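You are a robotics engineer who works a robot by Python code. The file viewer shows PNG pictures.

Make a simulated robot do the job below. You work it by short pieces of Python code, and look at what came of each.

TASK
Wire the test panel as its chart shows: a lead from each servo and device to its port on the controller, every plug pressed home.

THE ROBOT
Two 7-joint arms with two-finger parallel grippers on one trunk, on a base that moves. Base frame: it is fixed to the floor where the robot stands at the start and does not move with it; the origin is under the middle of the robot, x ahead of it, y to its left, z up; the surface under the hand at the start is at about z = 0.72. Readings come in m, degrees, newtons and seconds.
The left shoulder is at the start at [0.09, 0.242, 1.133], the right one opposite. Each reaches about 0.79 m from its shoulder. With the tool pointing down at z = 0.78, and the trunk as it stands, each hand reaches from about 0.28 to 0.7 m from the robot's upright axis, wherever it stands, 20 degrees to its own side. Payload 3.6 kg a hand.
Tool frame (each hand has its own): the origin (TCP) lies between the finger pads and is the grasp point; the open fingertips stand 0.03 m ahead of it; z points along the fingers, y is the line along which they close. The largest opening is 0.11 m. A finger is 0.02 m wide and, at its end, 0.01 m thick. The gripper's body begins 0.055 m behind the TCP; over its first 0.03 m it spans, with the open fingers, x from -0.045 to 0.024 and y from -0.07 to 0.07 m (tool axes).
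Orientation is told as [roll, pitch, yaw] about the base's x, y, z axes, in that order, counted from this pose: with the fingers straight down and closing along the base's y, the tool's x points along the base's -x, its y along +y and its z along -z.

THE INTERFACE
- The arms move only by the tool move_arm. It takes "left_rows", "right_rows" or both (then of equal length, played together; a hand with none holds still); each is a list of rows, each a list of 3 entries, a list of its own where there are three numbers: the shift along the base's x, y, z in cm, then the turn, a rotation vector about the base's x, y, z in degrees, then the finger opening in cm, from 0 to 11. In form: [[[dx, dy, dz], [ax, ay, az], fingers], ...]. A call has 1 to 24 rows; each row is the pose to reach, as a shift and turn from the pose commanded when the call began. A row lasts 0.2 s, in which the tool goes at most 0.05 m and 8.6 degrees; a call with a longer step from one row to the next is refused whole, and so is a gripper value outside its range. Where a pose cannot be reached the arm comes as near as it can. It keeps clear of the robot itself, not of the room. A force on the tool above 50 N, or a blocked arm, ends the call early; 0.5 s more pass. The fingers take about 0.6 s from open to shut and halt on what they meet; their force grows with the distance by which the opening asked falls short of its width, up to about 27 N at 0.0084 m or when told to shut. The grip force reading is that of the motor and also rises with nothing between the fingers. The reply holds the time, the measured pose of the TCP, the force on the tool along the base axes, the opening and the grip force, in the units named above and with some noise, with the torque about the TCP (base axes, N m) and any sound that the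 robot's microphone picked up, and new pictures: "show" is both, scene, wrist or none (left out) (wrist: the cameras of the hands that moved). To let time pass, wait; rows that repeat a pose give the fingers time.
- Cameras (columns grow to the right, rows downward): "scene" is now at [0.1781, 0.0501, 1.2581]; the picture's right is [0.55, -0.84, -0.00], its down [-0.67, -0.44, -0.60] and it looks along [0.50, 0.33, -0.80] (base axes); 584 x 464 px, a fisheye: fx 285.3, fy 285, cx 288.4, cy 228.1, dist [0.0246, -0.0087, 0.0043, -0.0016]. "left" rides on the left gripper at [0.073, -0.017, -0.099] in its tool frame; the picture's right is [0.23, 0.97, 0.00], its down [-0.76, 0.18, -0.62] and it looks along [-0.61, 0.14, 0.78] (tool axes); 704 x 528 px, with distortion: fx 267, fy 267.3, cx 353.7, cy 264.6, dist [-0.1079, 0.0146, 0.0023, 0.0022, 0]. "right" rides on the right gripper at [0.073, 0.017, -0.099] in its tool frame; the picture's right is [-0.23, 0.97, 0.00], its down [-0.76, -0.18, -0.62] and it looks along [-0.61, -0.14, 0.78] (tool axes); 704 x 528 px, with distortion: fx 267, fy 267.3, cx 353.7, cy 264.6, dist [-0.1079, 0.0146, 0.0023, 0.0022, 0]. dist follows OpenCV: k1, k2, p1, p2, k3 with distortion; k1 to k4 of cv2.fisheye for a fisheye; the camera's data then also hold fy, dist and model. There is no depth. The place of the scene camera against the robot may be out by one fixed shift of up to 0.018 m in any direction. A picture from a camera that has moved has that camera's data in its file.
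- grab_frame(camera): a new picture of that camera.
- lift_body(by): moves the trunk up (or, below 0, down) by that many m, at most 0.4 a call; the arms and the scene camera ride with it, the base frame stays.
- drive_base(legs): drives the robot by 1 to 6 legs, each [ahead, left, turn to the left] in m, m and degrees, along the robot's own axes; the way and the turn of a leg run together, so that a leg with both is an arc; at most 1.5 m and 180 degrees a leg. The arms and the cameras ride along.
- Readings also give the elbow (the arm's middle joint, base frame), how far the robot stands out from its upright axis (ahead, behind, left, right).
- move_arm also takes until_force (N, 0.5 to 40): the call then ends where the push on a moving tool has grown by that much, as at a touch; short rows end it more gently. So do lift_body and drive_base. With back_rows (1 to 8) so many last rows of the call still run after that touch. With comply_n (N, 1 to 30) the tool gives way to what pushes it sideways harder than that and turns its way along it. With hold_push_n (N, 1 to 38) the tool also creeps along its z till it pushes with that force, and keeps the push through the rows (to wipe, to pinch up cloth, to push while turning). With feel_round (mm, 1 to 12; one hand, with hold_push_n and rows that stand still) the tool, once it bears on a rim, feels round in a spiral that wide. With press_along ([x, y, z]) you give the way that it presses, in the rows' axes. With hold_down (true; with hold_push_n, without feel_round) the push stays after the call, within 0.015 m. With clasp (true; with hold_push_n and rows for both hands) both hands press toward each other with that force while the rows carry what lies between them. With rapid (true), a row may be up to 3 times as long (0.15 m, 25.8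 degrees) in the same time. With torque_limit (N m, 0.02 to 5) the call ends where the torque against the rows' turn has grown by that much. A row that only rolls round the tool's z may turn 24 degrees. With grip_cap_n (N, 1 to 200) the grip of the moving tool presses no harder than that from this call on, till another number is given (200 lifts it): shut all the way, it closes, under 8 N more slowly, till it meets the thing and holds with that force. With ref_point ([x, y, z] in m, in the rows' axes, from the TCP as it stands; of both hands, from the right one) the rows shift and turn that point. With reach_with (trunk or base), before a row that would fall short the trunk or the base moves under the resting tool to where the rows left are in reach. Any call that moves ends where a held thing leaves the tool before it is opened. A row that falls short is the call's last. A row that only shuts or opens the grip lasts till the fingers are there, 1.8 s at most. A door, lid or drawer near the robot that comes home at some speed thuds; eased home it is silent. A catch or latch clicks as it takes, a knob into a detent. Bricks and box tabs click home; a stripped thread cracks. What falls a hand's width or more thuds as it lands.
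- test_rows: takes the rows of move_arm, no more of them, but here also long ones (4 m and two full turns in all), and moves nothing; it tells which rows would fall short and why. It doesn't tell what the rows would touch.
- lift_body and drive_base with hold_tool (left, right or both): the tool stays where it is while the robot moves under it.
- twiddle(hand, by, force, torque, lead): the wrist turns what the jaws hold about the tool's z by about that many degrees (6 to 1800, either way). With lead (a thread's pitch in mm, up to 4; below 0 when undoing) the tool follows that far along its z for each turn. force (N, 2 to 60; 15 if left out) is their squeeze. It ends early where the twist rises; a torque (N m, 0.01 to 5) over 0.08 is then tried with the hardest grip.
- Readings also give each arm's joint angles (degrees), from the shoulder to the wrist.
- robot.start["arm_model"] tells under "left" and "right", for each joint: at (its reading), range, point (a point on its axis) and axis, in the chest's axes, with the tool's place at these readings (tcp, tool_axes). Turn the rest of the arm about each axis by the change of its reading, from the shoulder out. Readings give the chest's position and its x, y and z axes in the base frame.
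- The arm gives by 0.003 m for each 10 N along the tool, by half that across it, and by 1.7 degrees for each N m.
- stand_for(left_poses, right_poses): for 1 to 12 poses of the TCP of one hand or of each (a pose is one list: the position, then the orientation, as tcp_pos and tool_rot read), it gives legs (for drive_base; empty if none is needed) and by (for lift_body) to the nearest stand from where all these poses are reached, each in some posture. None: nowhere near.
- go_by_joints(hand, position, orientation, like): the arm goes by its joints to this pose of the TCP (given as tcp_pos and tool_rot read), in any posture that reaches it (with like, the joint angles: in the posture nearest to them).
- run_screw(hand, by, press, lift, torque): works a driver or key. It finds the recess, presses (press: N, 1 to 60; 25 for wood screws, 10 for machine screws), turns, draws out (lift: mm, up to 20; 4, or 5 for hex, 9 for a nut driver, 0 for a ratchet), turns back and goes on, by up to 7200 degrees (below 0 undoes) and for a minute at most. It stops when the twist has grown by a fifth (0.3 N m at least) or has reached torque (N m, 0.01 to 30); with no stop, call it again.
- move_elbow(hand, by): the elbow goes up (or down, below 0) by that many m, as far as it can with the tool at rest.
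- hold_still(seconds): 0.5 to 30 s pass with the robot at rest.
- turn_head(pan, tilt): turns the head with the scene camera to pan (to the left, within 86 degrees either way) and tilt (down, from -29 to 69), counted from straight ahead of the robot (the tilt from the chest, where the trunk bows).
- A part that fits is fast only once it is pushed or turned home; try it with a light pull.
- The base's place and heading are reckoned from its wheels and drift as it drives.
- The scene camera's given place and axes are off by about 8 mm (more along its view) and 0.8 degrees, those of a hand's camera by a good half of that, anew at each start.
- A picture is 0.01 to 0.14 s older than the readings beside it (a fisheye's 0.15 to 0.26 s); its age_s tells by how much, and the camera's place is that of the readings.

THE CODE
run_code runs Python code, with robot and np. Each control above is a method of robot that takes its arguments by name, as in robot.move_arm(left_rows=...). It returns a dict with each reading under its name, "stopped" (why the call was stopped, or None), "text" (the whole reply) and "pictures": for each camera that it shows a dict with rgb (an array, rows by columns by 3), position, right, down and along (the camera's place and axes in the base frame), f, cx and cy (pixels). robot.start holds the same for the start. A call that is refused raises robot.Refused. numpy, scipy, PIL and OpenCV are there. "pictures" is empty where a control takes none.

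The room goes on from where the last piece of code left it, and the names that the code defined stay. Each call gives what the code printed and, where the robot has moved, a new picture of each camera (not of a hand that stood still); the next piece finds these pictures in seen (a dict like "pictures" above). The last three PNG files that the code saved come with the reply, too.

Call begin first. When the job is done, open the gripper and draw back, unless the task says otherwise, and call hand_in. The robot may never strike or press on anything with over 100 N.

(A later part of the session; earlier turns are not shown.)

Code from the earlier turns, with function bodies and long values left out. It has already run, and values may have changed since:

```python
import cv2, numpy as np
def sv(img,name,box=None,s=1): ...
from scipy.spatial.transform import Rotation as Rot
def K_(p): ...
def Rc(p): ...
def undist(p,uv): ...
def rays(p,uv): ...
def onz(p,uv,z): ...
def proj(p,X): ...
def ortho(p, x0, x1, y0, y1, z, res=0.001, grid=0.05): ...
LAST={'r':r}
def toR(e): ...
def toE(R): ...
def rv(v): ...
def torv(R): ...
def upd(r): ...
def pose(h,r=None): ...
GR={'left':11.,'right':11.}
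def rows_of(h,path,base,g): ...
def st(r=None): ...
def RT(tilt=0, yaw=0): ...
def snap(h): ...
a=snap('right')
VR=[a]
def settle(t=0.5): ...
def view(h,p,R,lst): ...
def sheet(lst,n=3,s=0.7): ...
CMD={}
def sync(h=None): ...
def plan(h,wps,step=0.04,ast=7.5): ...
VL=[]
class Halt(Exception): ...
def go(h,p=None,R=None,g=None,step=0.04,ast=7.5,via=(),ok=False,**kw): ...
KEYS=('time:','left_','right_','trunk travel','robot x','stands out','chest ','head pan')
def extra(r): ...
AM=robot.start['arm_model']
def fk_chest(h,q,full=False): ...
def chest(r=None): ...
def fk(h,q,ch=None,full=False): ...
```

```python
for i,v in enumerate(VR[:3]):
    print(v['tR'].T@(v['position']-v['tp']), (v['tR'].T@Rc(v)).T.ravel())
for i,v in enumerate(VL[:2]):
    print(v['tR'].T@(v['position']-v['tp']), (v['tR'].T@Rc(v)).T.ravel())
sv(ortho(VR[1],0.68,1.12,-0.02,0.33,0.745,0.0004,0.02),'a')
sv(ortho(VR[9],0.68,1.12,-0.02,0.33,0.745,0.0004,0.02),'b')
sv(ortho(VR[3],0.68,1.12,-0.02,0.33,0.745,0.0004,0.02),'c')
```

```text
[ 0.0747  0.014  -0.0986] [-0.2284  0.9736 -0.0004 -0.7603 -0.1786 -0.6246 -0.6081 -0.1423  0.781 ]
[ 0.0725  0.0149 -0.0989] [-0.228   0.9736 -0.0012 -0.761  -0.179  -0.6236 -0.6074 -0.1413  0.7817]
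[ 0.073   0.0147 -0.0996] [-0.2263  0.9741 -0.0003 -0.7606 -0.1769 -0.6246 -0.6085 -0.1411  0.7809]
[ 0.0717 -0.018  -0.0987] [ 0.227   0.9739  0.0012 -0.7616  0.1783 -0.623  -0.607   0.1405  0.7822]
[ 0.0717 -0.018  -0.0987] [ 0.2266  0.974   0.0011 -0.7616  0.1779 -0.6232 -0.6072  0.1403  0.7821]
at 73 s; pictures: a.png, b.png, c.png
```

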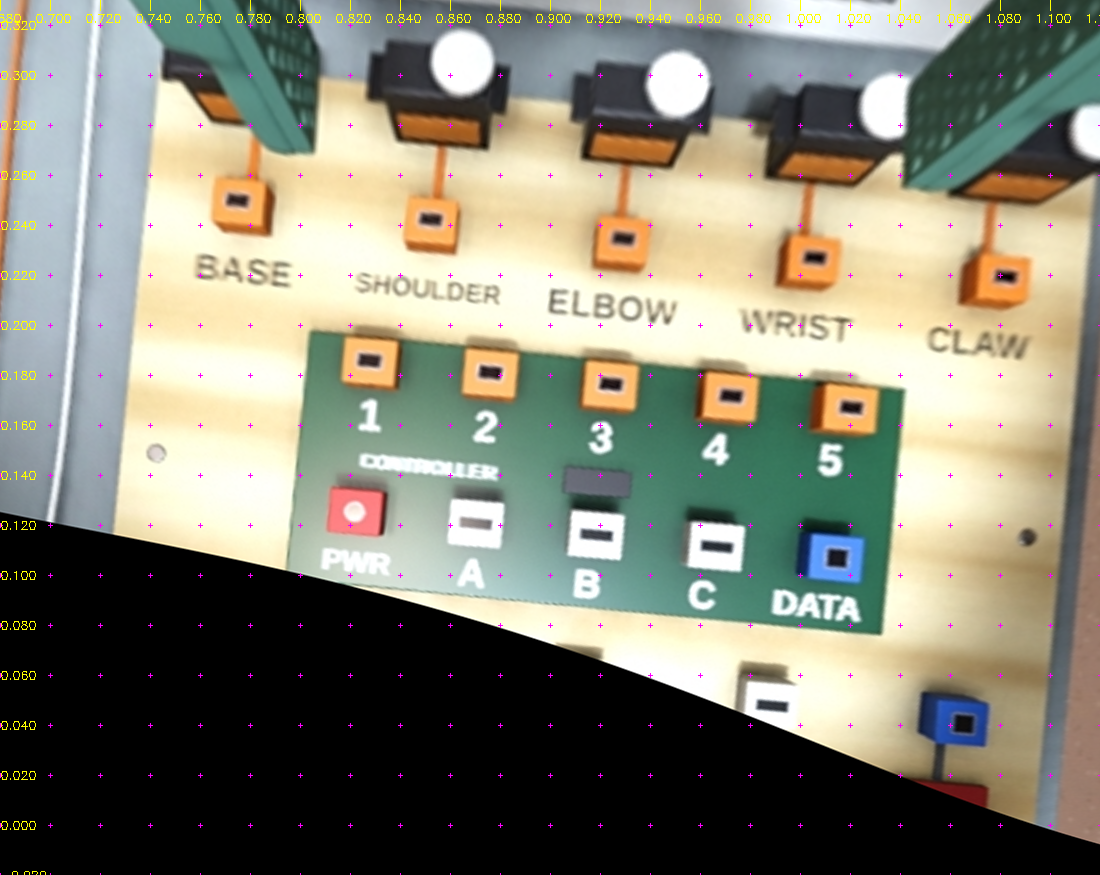

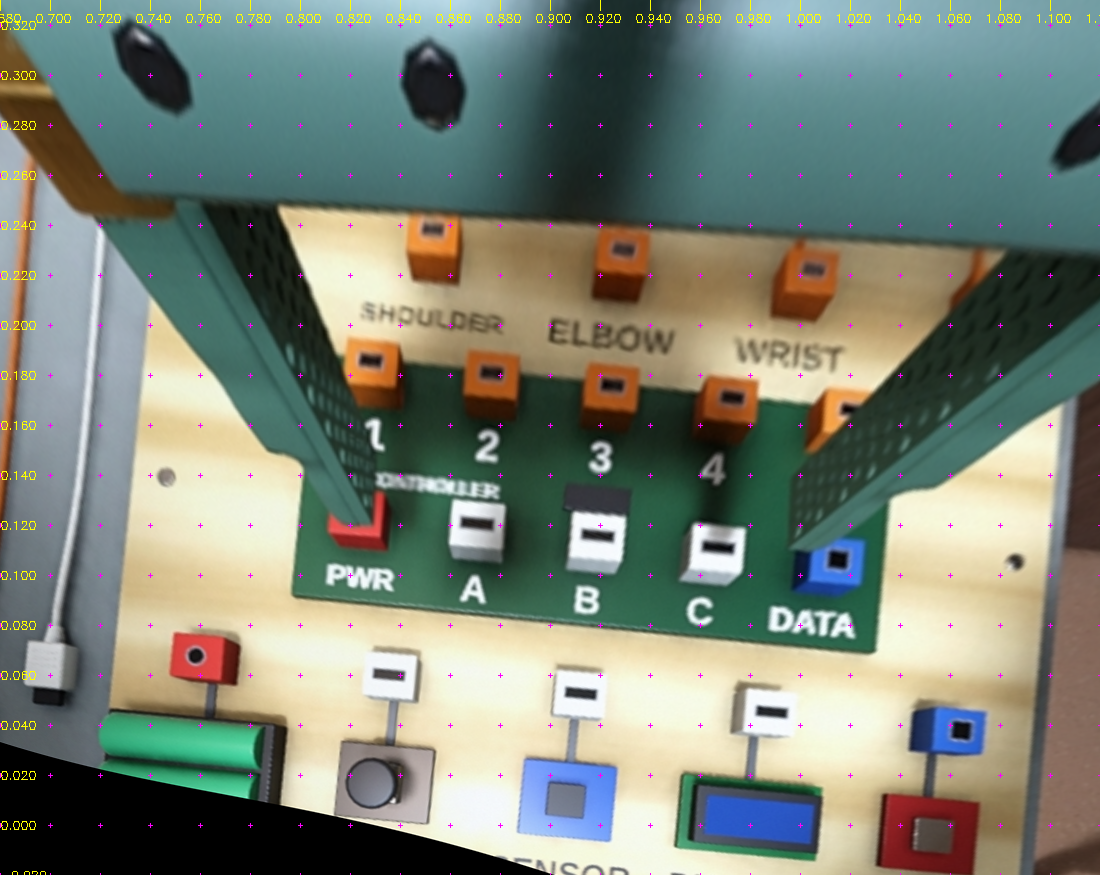

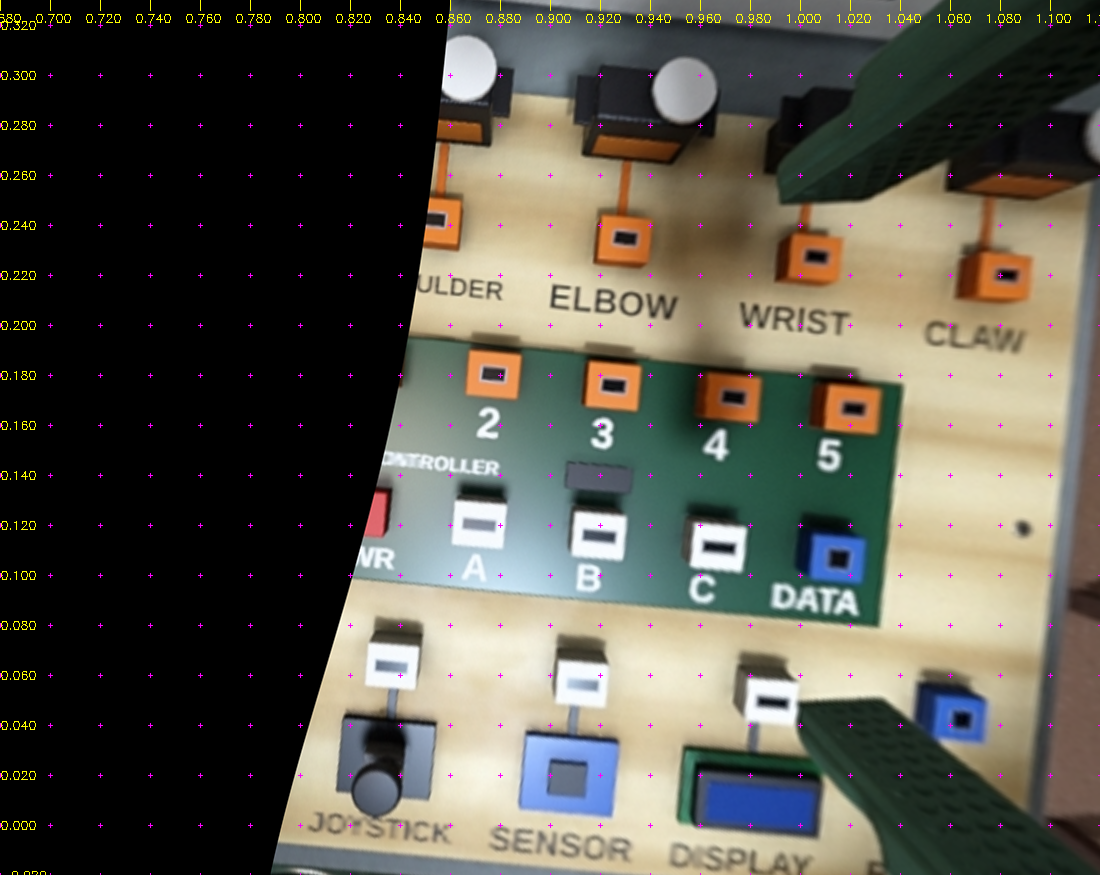

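```python
from scipy.optimize import least_squares
from scipy import ndimage as ndi
SK={'BASE':(0.775,0.250,'o'),'SHOULDER':(0.852,0.2425,'o'),'ELBOW':(0.929,0.2345,'o'),'WRIST':(1.006,0.227,'o'),'CLAW':(1.082,0.2195,'o'),
'1':(0.828,0.186,'o'),'2':(0.876,0.181,'o'),'3':(0.924,0.1765,'o'),'4':(0.9725,0.1715,'o'),'5':(1.020,0.167,'o'),
'PWR':(0.822,0.1255,'r'),'A':(0.870,0.121,'w'),'B':(0.918,0.116,'w'),'C':(0.9665,0.1115,'w'),'DATA':(1.0145,0.107,'b'),
'BATTERY':(0.758,0.070,'r'),'JOYSTICK':(0.835,0.063,'w'),'SENSOR':(0.912,0.055,'w'),'DISPLAY':(0.9885,0.047,'w'),'RADIO':(1.065,0.040,'b')}
NAMES=list(SK); TYP={k:SK[k][2] for k in SK}
SP={k:np.array([SK[k][0],SK[k][1],0.745 if 5<=i<15 else 0.743]) for i,k in enumerate(NAMES)}
def patch(p,c,ex,ey,hw,hh,res):
    a=np.arange(-round(hw/res),round(hw/res)+1)*res; b=-np.arange(-round(hh/res),round(hh/res)+1)*res
    A,B=np.meshgrid(a,b)
    P=c+A.reshape(-1,1)*ex+B.reshape(-1,1)*ey
    uv=proj(p,P).astype(np.float32)
    cc=(P-p['position'])@Rc(p)
    uv[(cc[:,2]<0.01)|(np.hypot(cc[:,0],cc[:,1])>3*np.abs(cc[:,2]))&(p['model']!='fisheye')]=-10
    return cv2.remap(p['rgb'],uv[:,0].reshape(A.shape),uv[:,1].reshape(A.shape),cv2.INTER_CUBIC)
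RES=0.0002
def mk_t(t):
    n=8; a=(np.arange(-45*n,45*n+1))*RES/n; b=(np.arange(-36*n,36*n+1))*RES/n
    A,B=np.meshgrid(a,b)
    if t=='r': m=np.hypot(A,B)<0.0031
    else:
        w,h={'o':(0.0088,0.005),'w':(0.013,0.0042),'b':(0.0075,0.0075)}[t]; m=(abs(A)<w/2)&(abs(B)<h/2)
    return ndi.gaussian_filter(1-m.astype(np.float32),3*n)[::n,::n].copy()
TM={t:mk_t(t) for t in 'orwb'}
def axes(psi): c,s=np.cos(np.radians(psi)),np.sin(np.radians(psi)); return np.array([c,s,0]),np.array([-s,c,0])
def find_hole(p,c,t,psi,sr=0.006):
    ex,ey=axes(psi)
    uv=proj(p,c); cc=(c-p['position'])@Rc(p)
    if cc[2]<0.03 or not(12<uv[0]<p['rgb'].shape[1]-12 and 12<uv[1]<p['rgb'].shape[0]-12): return None
    im=patch(p,c,ex,ey,0.009+sr,0.0072+sr,RES).astype(np.float32)
    ch={'o':im[...,0],'r':im[...,0],'w':im.mean(2),'b':im[...,2]}[t]
    m=cv2.matchTemplate(np.ascontiguousarray(ch),TM[t],cv2.TM_CCOEFF_NORMED)
    j,i=np.unravel_index(m.argmax(),m.shape)
    if not(0<j<m.shape[0]-1 and 0<i<m.shape[1]-1): return None
    di=0.5*(m[j,i-1]-m[j,i+1])/(m[j,i-1]-2*m[j,i]+m[j,i+1]); dj=0.5*(m[j-1,i]-m[j+1,i])/(m[j-1,i]-2*m[j,i]+m[j+1,i])
    X=c+ex*(i+di-(m.shape[1]-1)/2)*RES-ey*(j+dj-(m.shape[0]-1)/2)*RES
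    return proj(p,X),float(m[j,i]),X
CAM0={}
for h,L in(('right',VR[1:]),('left',VL)):
    CAM0[h]=(np.mean([v['tR'].T@(v['position']-v['tp']) for v in L],0),Rot.from_matrix([v['tR'].T@Rc(v) for v in L]).mean().as_matrix())
    print(h,CAM0[h][0],np.std([v['tR'].T@(v['position']-v['tp']) for v in L],0))
CAL={'right':np.zeros(6),'left':np.zeros(6)}
def prep(v):
    if 'gp' in v: return
    h=v['h']; v['gp']=v['position'].copy(); v['gR']=Rc(v)
    R2=v['gR']@CAM0[h][1].T; p2=v['gp']-R2@CAM0[h][0]
    v['mR']=Rot.from_matrix([R2,v['tR']]).mean().as_matrix(); v['mp']=(p2+v['tp'])/2
def cal(v,c=None,d=None):
    prep(v); h=v['h']; c=CAL[h] if c is None else c
    T,p=v['mR'],v['mp']
    if d is not None: T=rv(d[3:])@T; p=p+d[:3]/1000
    o=dict(v); o['position']=p+T@(CAM0[h][0]+c[:3]/1000); M=T@rv(c[3:6])@CAM0[h][1]
    o['right'],o['down'],o['along']=M.T
    return o
def detect(views,SP,psi,thr=0.8,sr=0.006):
    obs=[]
    for i,v in enumerate(views):
        w=cal(v)
        for k in NAMES:
            f=find_hole(w,SP[k],TYP[k],psi,sr)
            if f and f[1]>thr: obs.append((i,k,f[0],f[1]))
    return obs
V=VR[1:]
obs=detect(V,SP,-5.7); print(len(obs),[sum(o[0]==i for o in obs) for i in range(len(V))])
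def ba(V,obs,SP,hands=('right',)):
    nv=len(V)
    def un(x):
        C={h:x[6*i:6*i+6] for i,h in enumerate(hands)}; o=6*len(hands)
        P={k:SP[k]+x[o+3*i:o+3*i+3]/1000 for i,k in enumerate(NAMES)}; o+=60
        return C,P,x[o:].reshape(nv,6)
    def f(x):
        C,P,D=un(x); out=[]
        for i,v in enumerate(V):
            ob=[o for o in obs if o[0]==i]
            if ob: out.append(((proj(cal(v,C[v['h']],D[i]),[P[o[1]] for o in ob])-[o[2] for o in ob])/0.3).ravel())
        out.append((D/[.3,.3,.3,.08,.08,.08]).ravel())
        for h in hands: out.append(C[h]/[5,5,5,.7,.7,.7])
        out.append(x[6*len(hands):6*len(hands)+60]/20)
        return np.concatenate(out)
    s=least_squares(f,np.zeros(6*len(hands)+60+6*nv),loss='soft_l1')
    e=f(s.x)[:2*len(obs)]*0.3; print('rms px',e.std(),abs(e).max())
    cov=np.linalg.inv(s.jac.T@s.jac); print('sd',np.sqrt(np.diag(cov))[:6*len(hands)])
    return un(s.x)
C,P,D=ba(V,obs,SP); print(C); print(D)
for k in NAMES: print(k,P[k])
```

```text
right [ 0.0744  0.0154 -0.0981] [0.0015 0.0006 0.001 ]
left [ 0.0729 -0.0176 -0.0989] [0.0011 0.0006 0.0004]
134 [15, 15, 15, 17, 12, 11, 17, 17, 15]
rms px 0.07473483517957293 0.5858125505646683
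sd [0.4082 0.4772 0.8423 0.0986 0.0971 0.1072]
{'right': array([ 0.3434,  1.4079, -1.8362,  0.4223, -0.2539, -0.1494])}
[[ 0.235  -0.2529 -0.1785 -0.0287 -0.0245  0.0099]
 [-0.1541  0.1584 -0.0254  0.0398  0.0266  0.0071]
 [ 0.0439 -0.024   0.25    0.0227 -0.0312 -0.0371]
 [-0.6767  0.4699  0.1564  0.0359  0.0523  0.0039]
 [-0.0257 -0.1047 -0.0084 -0.0204 -0.0321  0.0291]
 [ 0.1009 -0.3482 -0.0808 -0.0356  0.0033 -0.0551]
 [-0.0548  0.1147 -1.0277  0.0043 -0.0114 -0.0062]
 [-0.0865  0.07    0.1068  0.0032  0.0057  0.0357]
 [ 0.427  -0.0235  0.1182 -0.0137 -0.0231  0.0209]]
BASE [0.7746 0.2499 0.744 ]
SHOULDER [0.8523 0.2428 0.7439]
ELBOW [0.9301 0.2354 0.7441]
WRIST [1.008  0.2283 0.7438]
CLAW [1.0858 0.221  0.7439]
1 [0.8288 0.1846 0.7491]
2 [0.8767 0.1801 0.7492]
3 [0.9245 0.1757 0.749 ]
4 [0.9723 0.1712 0.749 ]
5 [1.0203 0.1668 0.7489]
PWR [0.8233 0.1247 0.7492]
A [0.8711 0.1203 0.7492]
B [0.9189 0.1158 0.7492]
C [0.9667 0.1114 0.7493]
DATA [1.0147 0.1069 0.749 ]
BATTERY [0.7578 0.0685 0.7445]
JOYSTICK [0.8354 0.0613 0.7445]
SENSOR [0.9132 0.0541 0.7442]
DISPLAY [0.9908 0.0469 0.7443]
RADIO [1.0685 0.0396 0.7442]
at 73 s; pictures: none, as the robot has not moved
```

```python
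CAL['right']=C['right']; SP=P
def gj(h,p,R,like=None):
    kw={} if like is None else {'like':list(map(float,like))}
    r=upd(robot.go_by_joints(hand=h,position=list(map(float,p)),orientation=list(map(float,toE(R))),**kw))
    CMD[h]=(np.array(p,float),R)
    if r['stopped']: sync(h); raise Halt(r['text'])
    return r
go('left',[0.50,0.08,1.0],RT(0,20))
r=gj('left',[0.55,0.08,1.02],RT(0,10),[115,35,-110,100,-110,90,-140]); print(extra(r)); st()
for i in range(5):
    r=settle(); s=snap('left'); print(r['left_tcp_pos'],r['left_tool_rot'],r['right_tcp_pos'],s['position'],r['left_joint angles'],r['chest position'])
print(CMD['left'][0])
```

```text
left [0.548, 0.0804, 1.0211] [-0.2, 0.2, 97.2] F [-0.9, 0.0, 0.0] gap 0.1103 0.0 q [115.9, 47.2, -92.1, 122.8, -113.3, 112.0, -131.3] el [0.2729, -0.0054, 1.1932]
right [1.1252, 0.057, 0.9467] [-0.1, 0.2, 86.9] F [0.9, -0.8, -0.6] gap 0.11 0.0 q [146.5, 76.5, -140.9, 117.5, -113.4, 95.9, -172.5] el [1.2555, -0.1979, 1.1835]
t 80.1 base [0.7076, -0.3414, 87.6] chest [0.7126, -0.2719, 1.1398]
[0.5479, 0.0805, 1.0209] [-0.3, 0.2, 97.2] [1.1252, 0.057, 0.9468] [0.5758 0.0102 1.1195] [115.9, 47.2, -92.2, 122.7, -113.3, 111.9, -131.3] [0.7126, -0.272, 1.1398]
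[0.5479, 0.0805, 1.0209] [-0.3, 0.2, 97.2] [1.1251, 0.057, 0.9468] [0.5758 0.0102 1.1195] [115.9, 47.2, -92.2, 122.7, -113.3, 111.9, -131.3] [0.7125, -0.272, 1.1398]
[0.5479, 0.0805, 1.0209] [-0.3, 0.2, 97.2] [1.1251, 0.057, 0.9468] [0.5758 0.0102 1.1195] [115.9, 47.2, -92.1, 122.7, -113.3, 111.9, -131.3] [0.7125, -0.272, 1.1398]
[0.5479, 0.0805, 1.0209] [-0.3, 0.2, 97.2] [1.1252, 0.057, 0.9468] [0.5758 0.0102 1.1195] [115.9, 47.2, -92.2, 122.7, -113.3, 111.9, -131.3] [0.7125, -0.272, 1.1398]
[0.5479, 0.0805, 1.0209] [-0.3, 0.2, 97.2] [1.1252, 0.057, 0.9468] [0.5758 0.0102 1.1195] [115.9, 47.2, -92.2, 122.7, -113.3, 111.9, -131.3] [0.7126, -0.272, 1.1398]
[0.55 0.08 1.02]
at 83 s; pictures: scene, left
```

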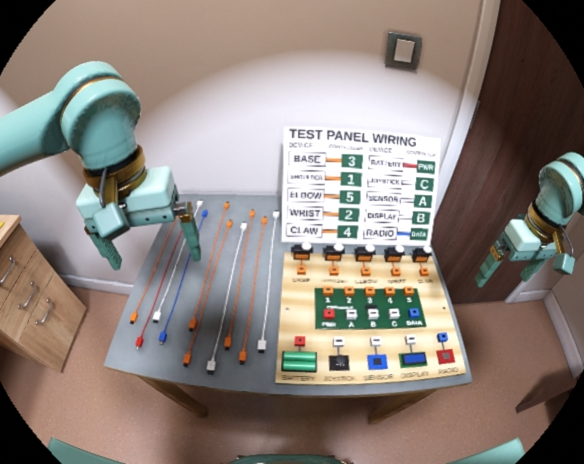

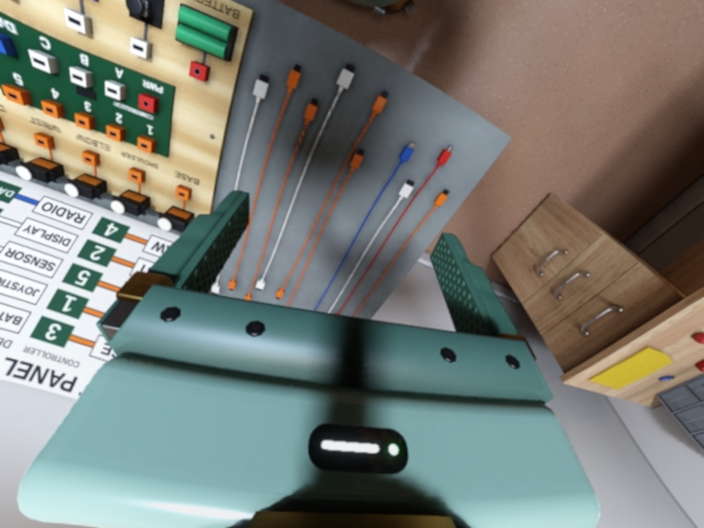

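```python
VL0=VL; VL=[]
sync()
for p,R in [([0.72,0.16,0.92],RT(0,10)),([0.82,0.20,0.90],RT(0,0)),([0.80,0.14,0.86],RT(0,40)),([0.82,0.16,0.88],RT(0,85)),([0.84,0.14,0.87],RT(0,-30)),
            ([0.82,0.10,0.84],RT(-15)),([0.84,0.22,0.88],RT(20)),([0.90,0.12,0.84],RT(5,-10)),([0.84,0.10,0.84],RT(0,0))]:
    view('left',p,R,VL)
sv(sheet(VL),'a')
```

```text
left err [ 0.2 -3.5  0.9] [-0.0252  0.1984 -0.1   ] [102.9, 12.5, -96.9, 88.5, -119.3, 100.9, -125.6]
left err [ 0.1  1.5 -1.2] [0.3138 0.2855 0.0008] [99.5, -11.3, -98.9, 51.4, -116.6, 99.2, -148.0]
left err [ 2.1 -1.  -0.4] [-0.0038  0.5     0.001 ] [92.9, -2.3, -95.8, 74.8, -127.4, 99.9, -92.9]
left err [ 2.4 -1.2 -0.7] [-0.342   0.4506 -0.1986] [91.4, -7.2, -89.4, 64.8, -133.2, 106.9, -57.2]
left err [ 2.4 -0.2 -1. ] [0.108  0.1683 0.    ] [98.4, -10.6, -102.0, 65.6, -116.2, 93.9, -162.0]
left err [ 0.2 -0.7 -0.9] [0.2261 0.5702 0.0457] [91.0, -7.6, -98.3, 65.4, -113.7, 101.6, -139.3]
left err [ 3.3 -0.8 -2.1] [0.2165 0.3664 0.4375] [98.8, -11.6, -103.7, 61.2, -131.0, 86.1, -127.1]
left err [ 1.9 -1.8 -2.6] [0.5531 0.1825 0.2274] [92.2, -21.8, -102.3, 55.1, -124.0, 90.9, -137.7]
left err [-1.1 -1.9 -0.6] [0.1045 0.0953 0.1001] [93.2, -8.5, -101.2, 75.0, -123.4, 93.8, -123.2]
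at 101 s; pictures: scene, left, a.png
```

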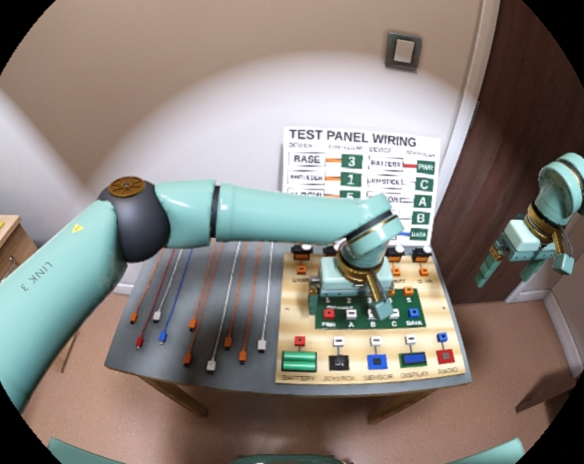

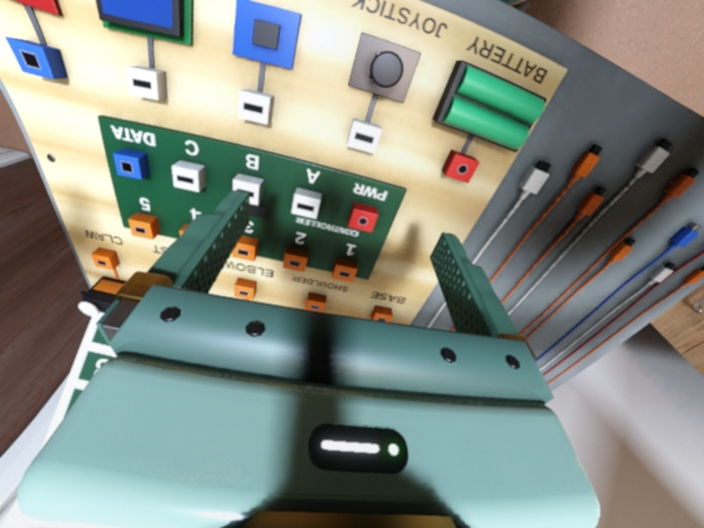

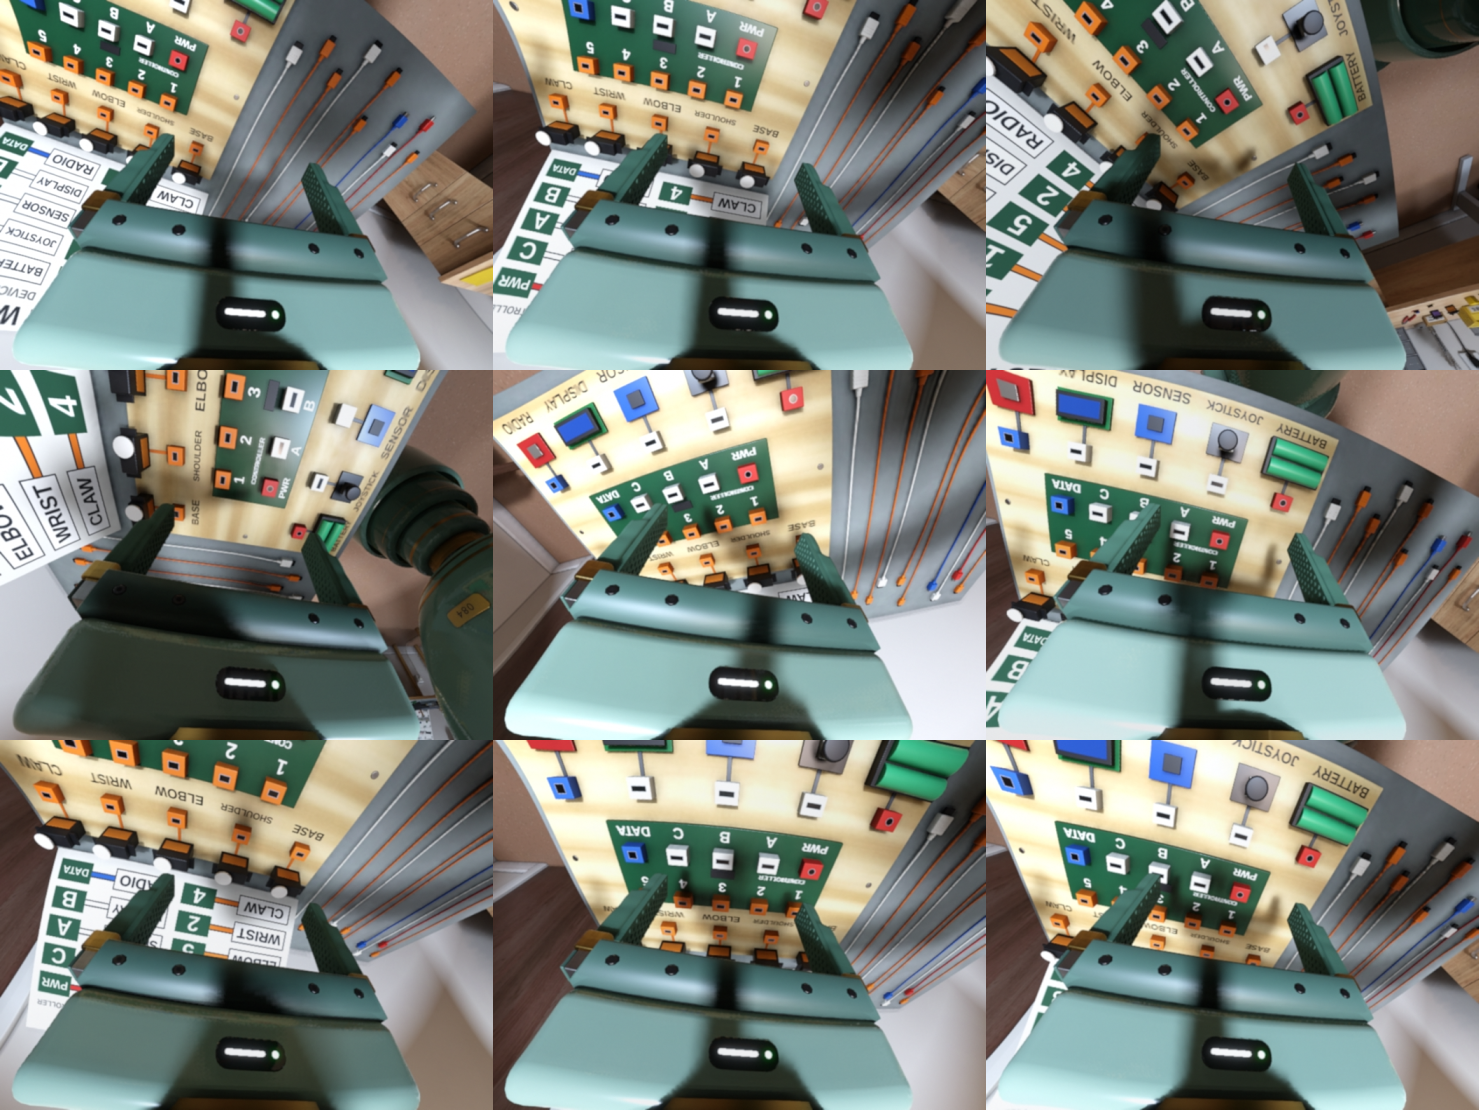

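```python
V=VR[1:]+VL
for v in V: prep(v); print(v['h'],(v['tR'].T@(v['gp']-v['tp']))*1000, torv(v['tR'].T@v['gR']@CAM0[v['h']][1].T))
obs=detect(V,SP,-5.3,sr=0.008); print(len(obs),[sum(o[0]==i for o in obs) for i in range(len(V))])
def setw(V,w):
    for v in V:
        h=v['h'];R2=v['gR']@CAM0[h][1].T; p2=v['gp']-R2@CAM0[h][0]
        v['mR']=Rot.from_matrix([R2,v['tR']]).mean([w+1e-9,1-w+1e-9]).as_matrix(); v['mp']=w*p2+(1-w)*v['tp']
RESU={}
for w in (0,1):
    setw(V,w); C,P,D=ba(V,obs,SP,('right','left')); print(w,C,'D sd',D.std(0)); RESU[w]=(C,P,D); print(P['3'],P['SENSOR'])
```

```text
right [ 72.4535  14.9376 -98.8737] [-0.0211 -0.0389  0.0459]
right [ 73.0386  14.7265 -99.5535] [ 0.0457 -0.1003 -0.0582]
right [ 72.0508  15.3378 -97.6259] [-0.0581 -0.0874  0.1078]
right [ 75.3676  16.2043 -97.944 ] [ 0.041   0.0356 -0.0656]
right [ 74.5407  16.2511 -96.705 ] [0.0097 0.0244 0.0805]
right [ 76.3823  16.0653 -97.5479] [-0.0271 -0.0395 -0.0345]
right [ 75.2619  15.3068 -96.7223] [ 0.0742  0.1469 -0.1364]
right [ 75.9338  14.8463 -98.8616] [-0.0187 -0.0607  0.0449]
right [ 74.5665  15.2254 -99.0392] [-0.0455  0.1201  0.0156]
left [ 72.0143 -18.3782 -98.4648] [-0.0646 -0.0278 -0.0612]
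left [ 72.4785 -18.344  -98.4782] [-0.02    0.0327 -0.0388]
left [ 73.509  -18.0975 -98.515 ] [ 0.0821 -0.0119 -0.0442]
left [ 73.7223 -17.5145 -98.1417] [-0.0887 -0.1349 -0.0862]
left [ 73.7706 -18.0222 -98.0635] [-0.1265 -0.1844 -0.0022]
left [ 73.3835 -17.7687 -99.3353] [0.094  0.0838 0.0418]
left [ 73.2679 -17.4328 -98.7922] [ 0.0827 -0.0452  0.1906]
left [ 71.3076 -17.2021 -98.077 ] [-0.0486  0.0538 -0.1971]
left [ 73.6671 -18.2972 -98.1608] [-0.0417  0.0097 -0.0973]
249 [15, 15, 15, 17, 12, 11, 17, 17, 15, 14, 14, 11, 9, 15, 13, 8, 16, 15]
rms px 0.09159651603296709 0.6950485855177817
sd [0.3741 0.3737 0.7039 0.0819 0.0871 0.0976 0.4051 0.3993 0.692  0.0828 0.0898 0.0979]
0 {'right': array([-0.0664,  2.1566, -1.771 ,  0.4096, -0.384 ,  0.0204]), 'left': array([ 5.736 ,  3.9347, -3.7415, -0.0574, -0.4859,  0.2014])} D sd [0.4352 0.3839 0.5076 0.0523 0.0332 0.0508]
[0.9241 0.1766 0.7491] [0.9125 0.0551 0.744 ]
rms px 0.08629585355783262 0.6530384905038318
sd [0.4127 0.4082 0.5803 0.0779 0.0876 0.1011 0.4168 0.4384 0.5931 0.0803 0.0924 0.101 ]
1 {'right': array([-0.1792,  1.1148, -1.9834,  0.3606, -0.238 ,  0.1644]), 'left': array([ 5.9023,  3.5691, -4.6718, -0.1126, -0.36  ,  0.3896])} D sd [0.5184 0.5907 0.326  0.0425 0.044  0.0505]
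[0.9252 0.1755 0.7494] [0.9132 0.0541 0.7444]
at 101 s; pictures: none, as the robot has not moved
```

```python
setw(V,0.5); C,P,D=ba(V,obs,SP,('right','left')); print(C,D.std(0)); CAL.update(C); SP=P
for v in VL0: prep(v)
a=cal(VL[3]); b=cal(VL0[3]); c=cal(VL0[4])
sv(np.hstack([a['rgb'],b['rgb'],c['rgb']]),'a')
sv(np.hstack([ortho(x,0.45,0.95,-0.45,0.05,0.70,0.001) for x in (a,b,c)]),'b')
print(a['position'],b['position'],c['position'])
go('left',[0.55,0.10,0.95],RT(0,0),via=[([0.8,0.1,0.93],None)])
```

```text
rms px 0.08541129449196545 0.6844220177151216
sd [0.3379 0.3706 0.5878 0.0776 0.0781 0.0935 0.3786 0.3886 0.5865 0.078  0.0838 0.0929]
{'right': array([ 0.0676,  1.5951, -2.085 ,  0.3856, -0.2898,  0.0471]), 'left': array([ 5.9929,  3.7482, -4.4243, -0.0884, -0.4134,  0.2559])} [0.3836 0.2639 0.2795 0.0367 0.0264 0.0314]
[0.9037 0.1622 0.9816] [0.5448 0.0315 0.9879] [0.6552 0.0637 0.9879]
at 104 s; pictures: scene, left, b.png
```

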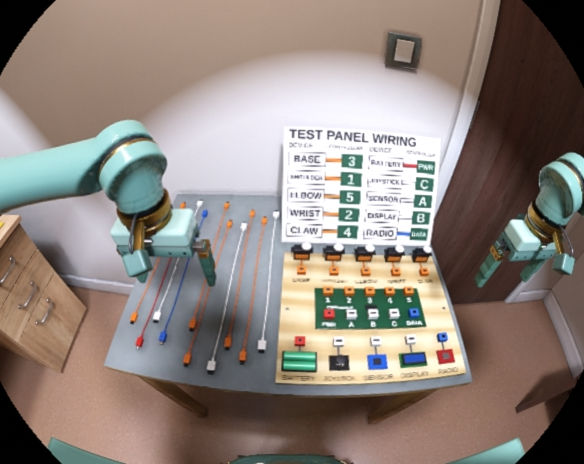

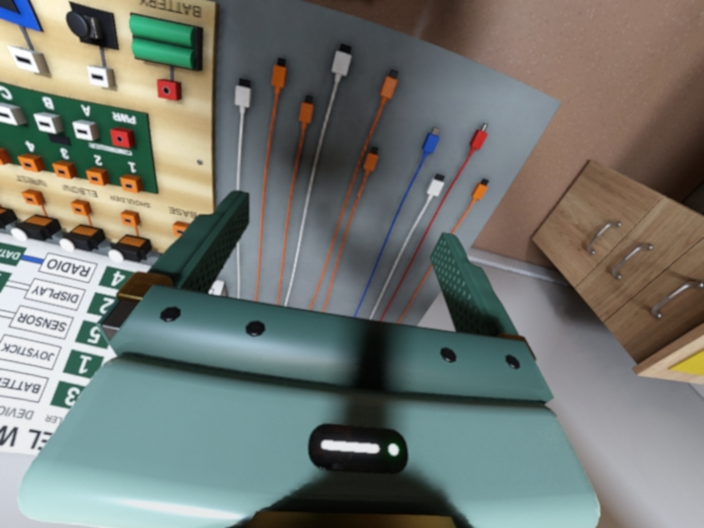

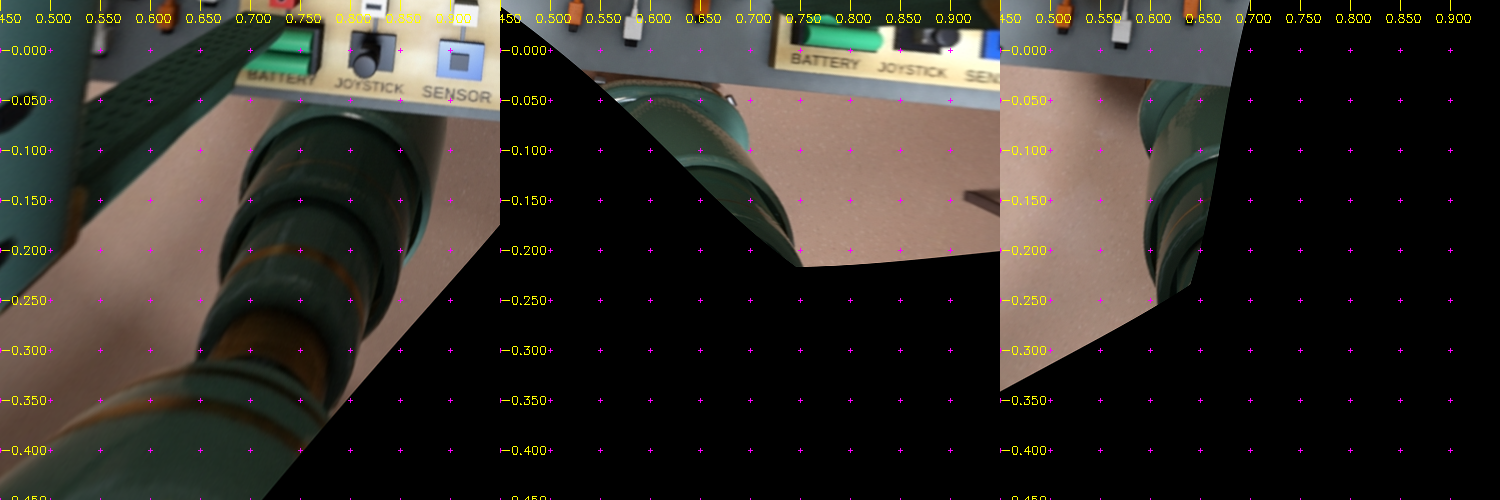

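```python
def tri(views,uvs):
    A=np.zeros((3,3)); b=np.zeros(3)
    for v,uv in zip(views,uvs):
        d=rays(v,uv)[0]; M=np.eye(3)-np.outer(d,d); A+=M; b+=M@v['position']
    X=np.linalg.solve(A,b)
    return X,[np.round(proj(v,X)-uv,1) for v,uv in zip(views,uvs)]
go('left',[0.62,0.11,0.80],RT(0,0)); settle(); p1=cal(snap('left'))
go('left',[0.62,0.035,0.80],RT(0,0)); settle(); p2=cal(snap('left'))
go('left',[0.46,0.14,0.80],RT(0,0)); settle(); p3=cal(snap('left'))
go('left',[0.46,0.06,0.80],RT(0,0)); settle(); p4=cal(snap('left'))
sv(np.vstack([ortho(x,0.5,0.74,-0.01,0.12,0.73,0.0002,0.01) for x in (p1,p2)]),'a')
sv(np.vstack([ortho(x,0.35,0.59,0.02,0.15,0.73,0.0002,0.01) for x in (p3,p4)]),'b')
```

```text
at 111 s; pictures: scene, left, a.png, b.png
```

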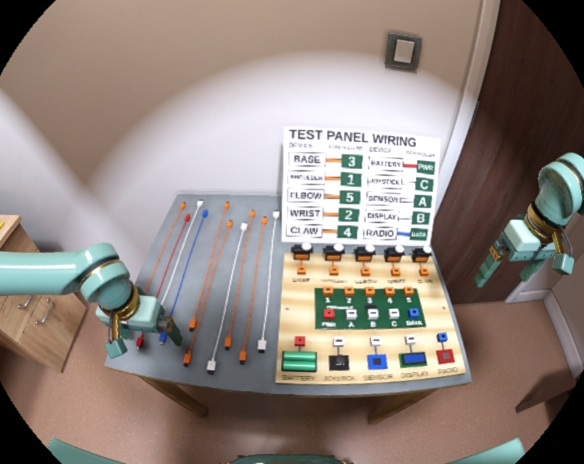

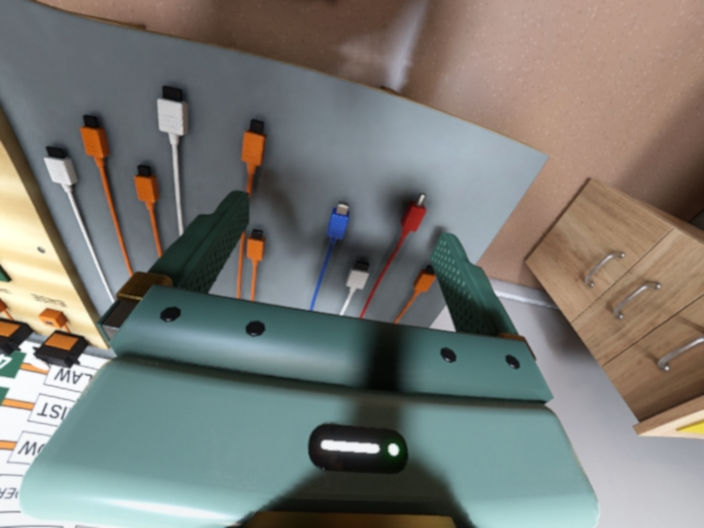

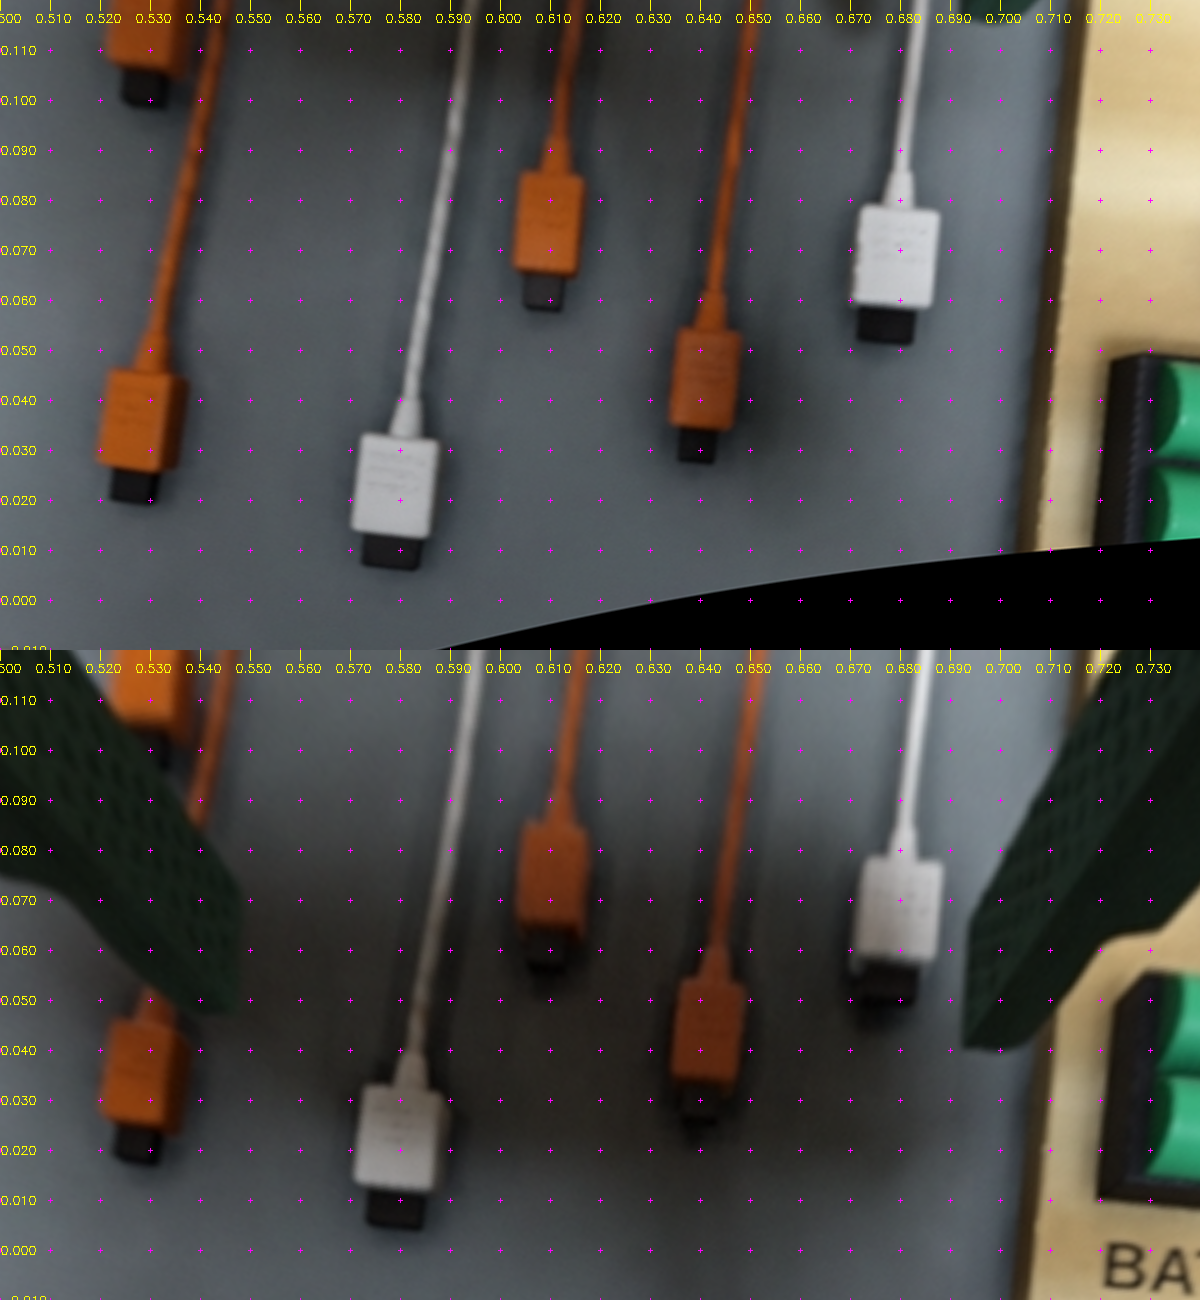

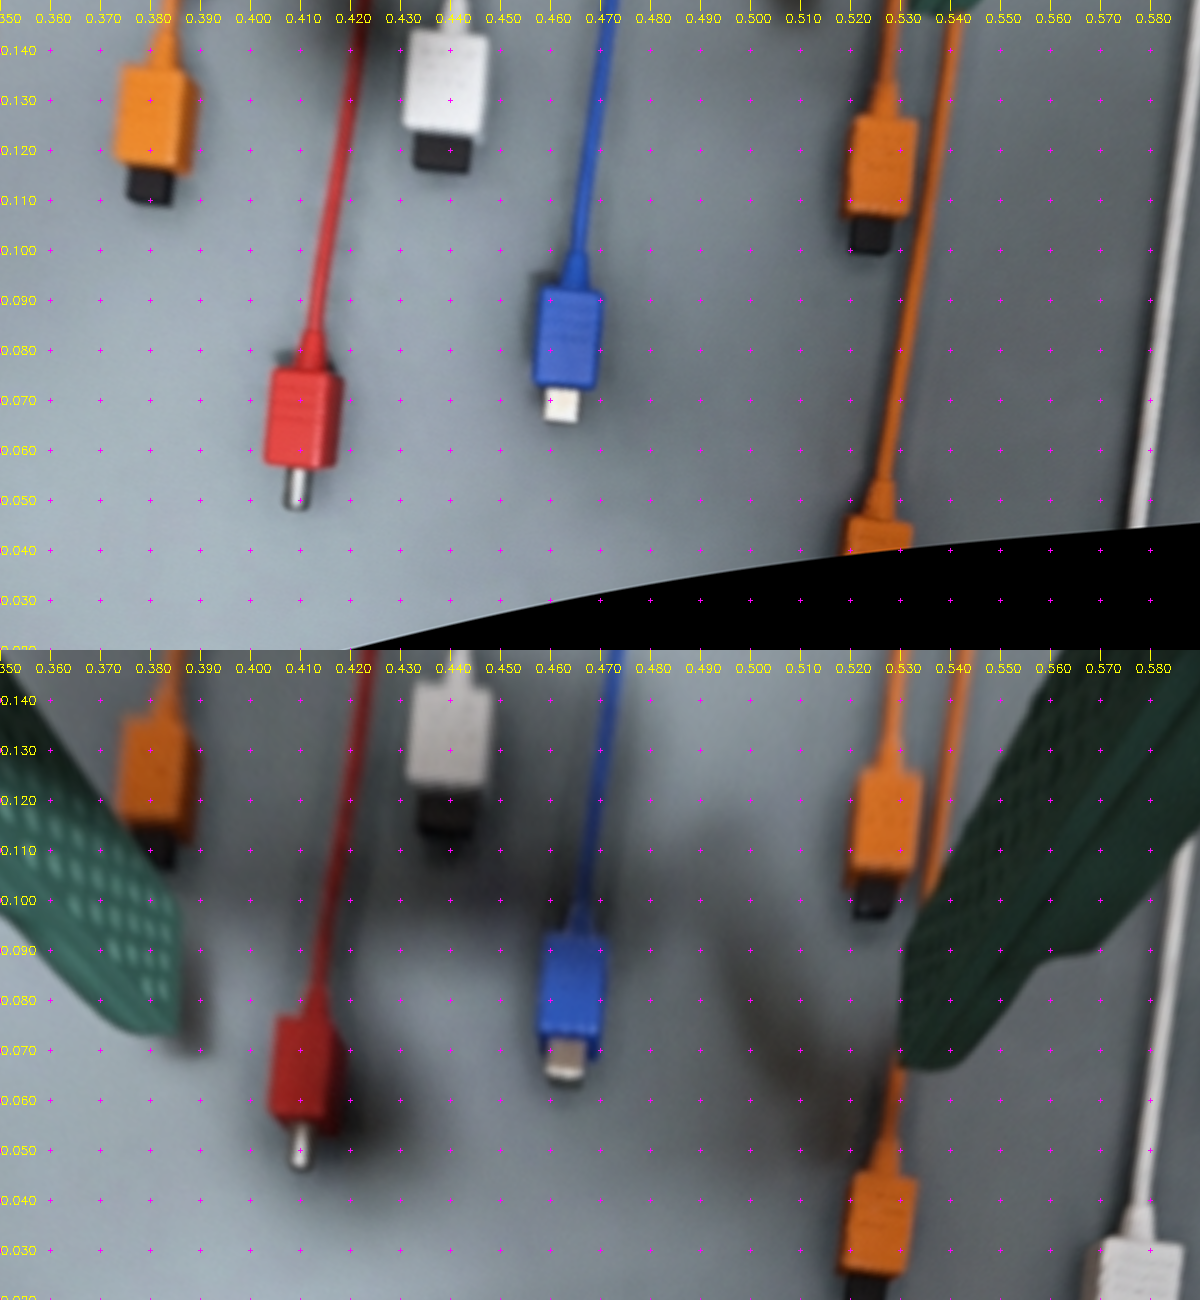

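```python
def toolview(v):
    h=v['h']; c=CAL[h]; o=dict(v); o['position']=CAM0[h][0]+c[:3]/1000; o['right'],o['down'],o['along']=(rv(c[3:6])@CAM0[h][1]).T; return o
def gridimg(im,res,step=0.01,col=(255,0,255)):
    im=im.copy(); H,W=im.shape[:2]; n=step/res
    for i in range(-20,21):
        for j in range(-20,21):
            u,v=int(round((W-1)/2+i*n)),int(round((H-1)/2+j*n))
            if 0<=u<W and 0<=v<H: cv2.drawMarker(im,(u,v),(255,255,0) if i==j==0 else col,cv2.MARKER_CROSS,9 if i==j==0 else 5,1)
    return im
def gam(im,g=0.6): return (255*(im/255.)**g).astype(np.uint8)
ims=[]
for v in (VL[0],VR[1]):
    t=toolview(v)
    for y in (-0.055,0.055):
        ims.append(gridimg(gam(patch(t,np.array([0,y,0.0]),np.array([1.,0,0]),np.array([0,0,-1.]),0.025,0.05,0.00015)),0.00015))
sv(np.hstack(ims),'a')
print(toolview(VL[0])['position'],toolview(VR[1])['position'])
```

```text
[ 0.0789 -0.0138 -0.1034] [ 0.0745  0.017  -0.1002]
at 111 s; pictures: a.png
```

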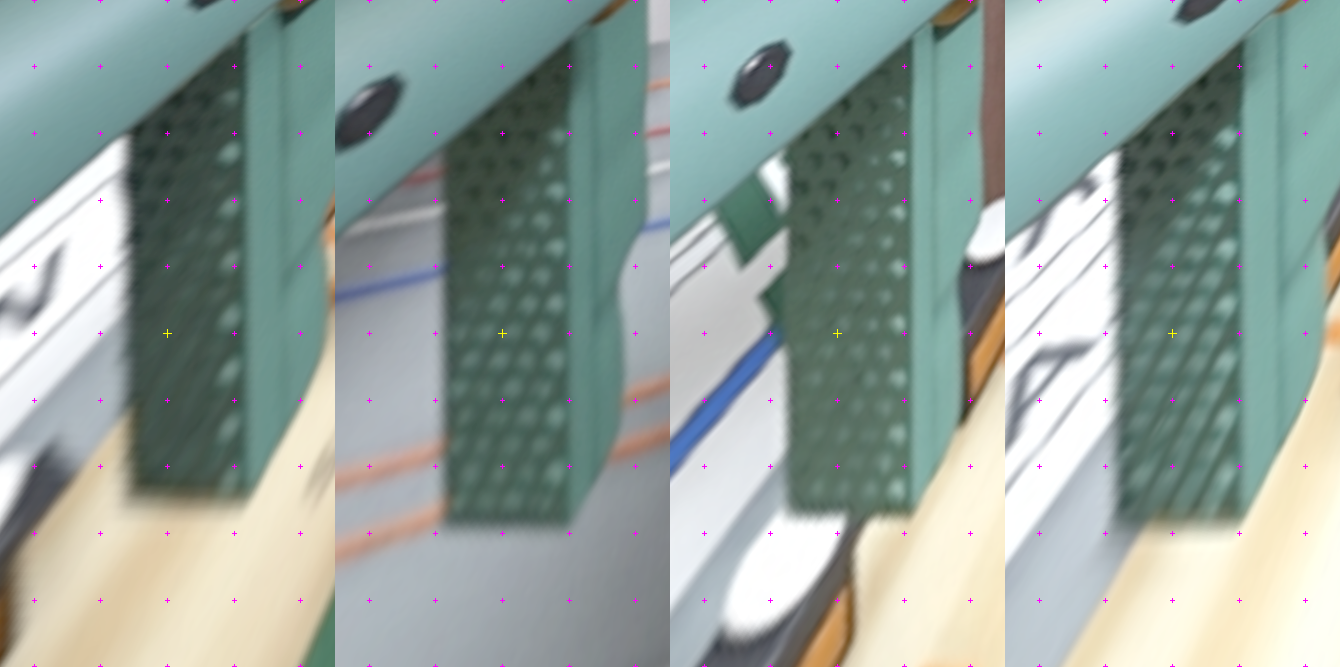

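```python
PSI=-5.3
go('left',[0.46,0.06,0.95],RT(0,5))
go('right',[1.05,0.08,0.97],RT(0,-20))
c0=chest()
r=upd(robot.lift_body(by=-0.10,hold_tool='both')); st(); print(extra(r)); print(r['chest axes'],r['stands out'],r['trunk travel left (down, up)'])
settle(); sync()
```

```text
left [0.4596, 0.06, 0.9464] [0.3, -0.5, 89.7] F [-0.3, -0.2, -0.4] gap 0.1103 0.0 q [137.2, 68.7, -95.3, 136.1, -108.9, 120.2, -150.5] el [0.2013, -0.0588, 1.0872]
right [1.049, 0.0785, 0.9736] [0.0, -0.1, 64.9] F [0.5, -0.7, -0.2] gap 0.11 0.0 q [158.7, 68.8, -119.4, 122.6, -106.6, 118.7, -147.0] el [1.2425, -0.1358, 1.1191]
t 115.8 base [0.7076, -0.3414, 87.6] chest [0.7157, -0.2271, 1.0306]

[[0.0415, 0.9465, -0.3201], [-0.999, 0.0438, 0.0], [0.014, 0.3198, 0.9474]] [0.489, 0.309, 0.584, 0.596] [-0.146, 0.617]
at 116 s; pictures: scene, right, left
```

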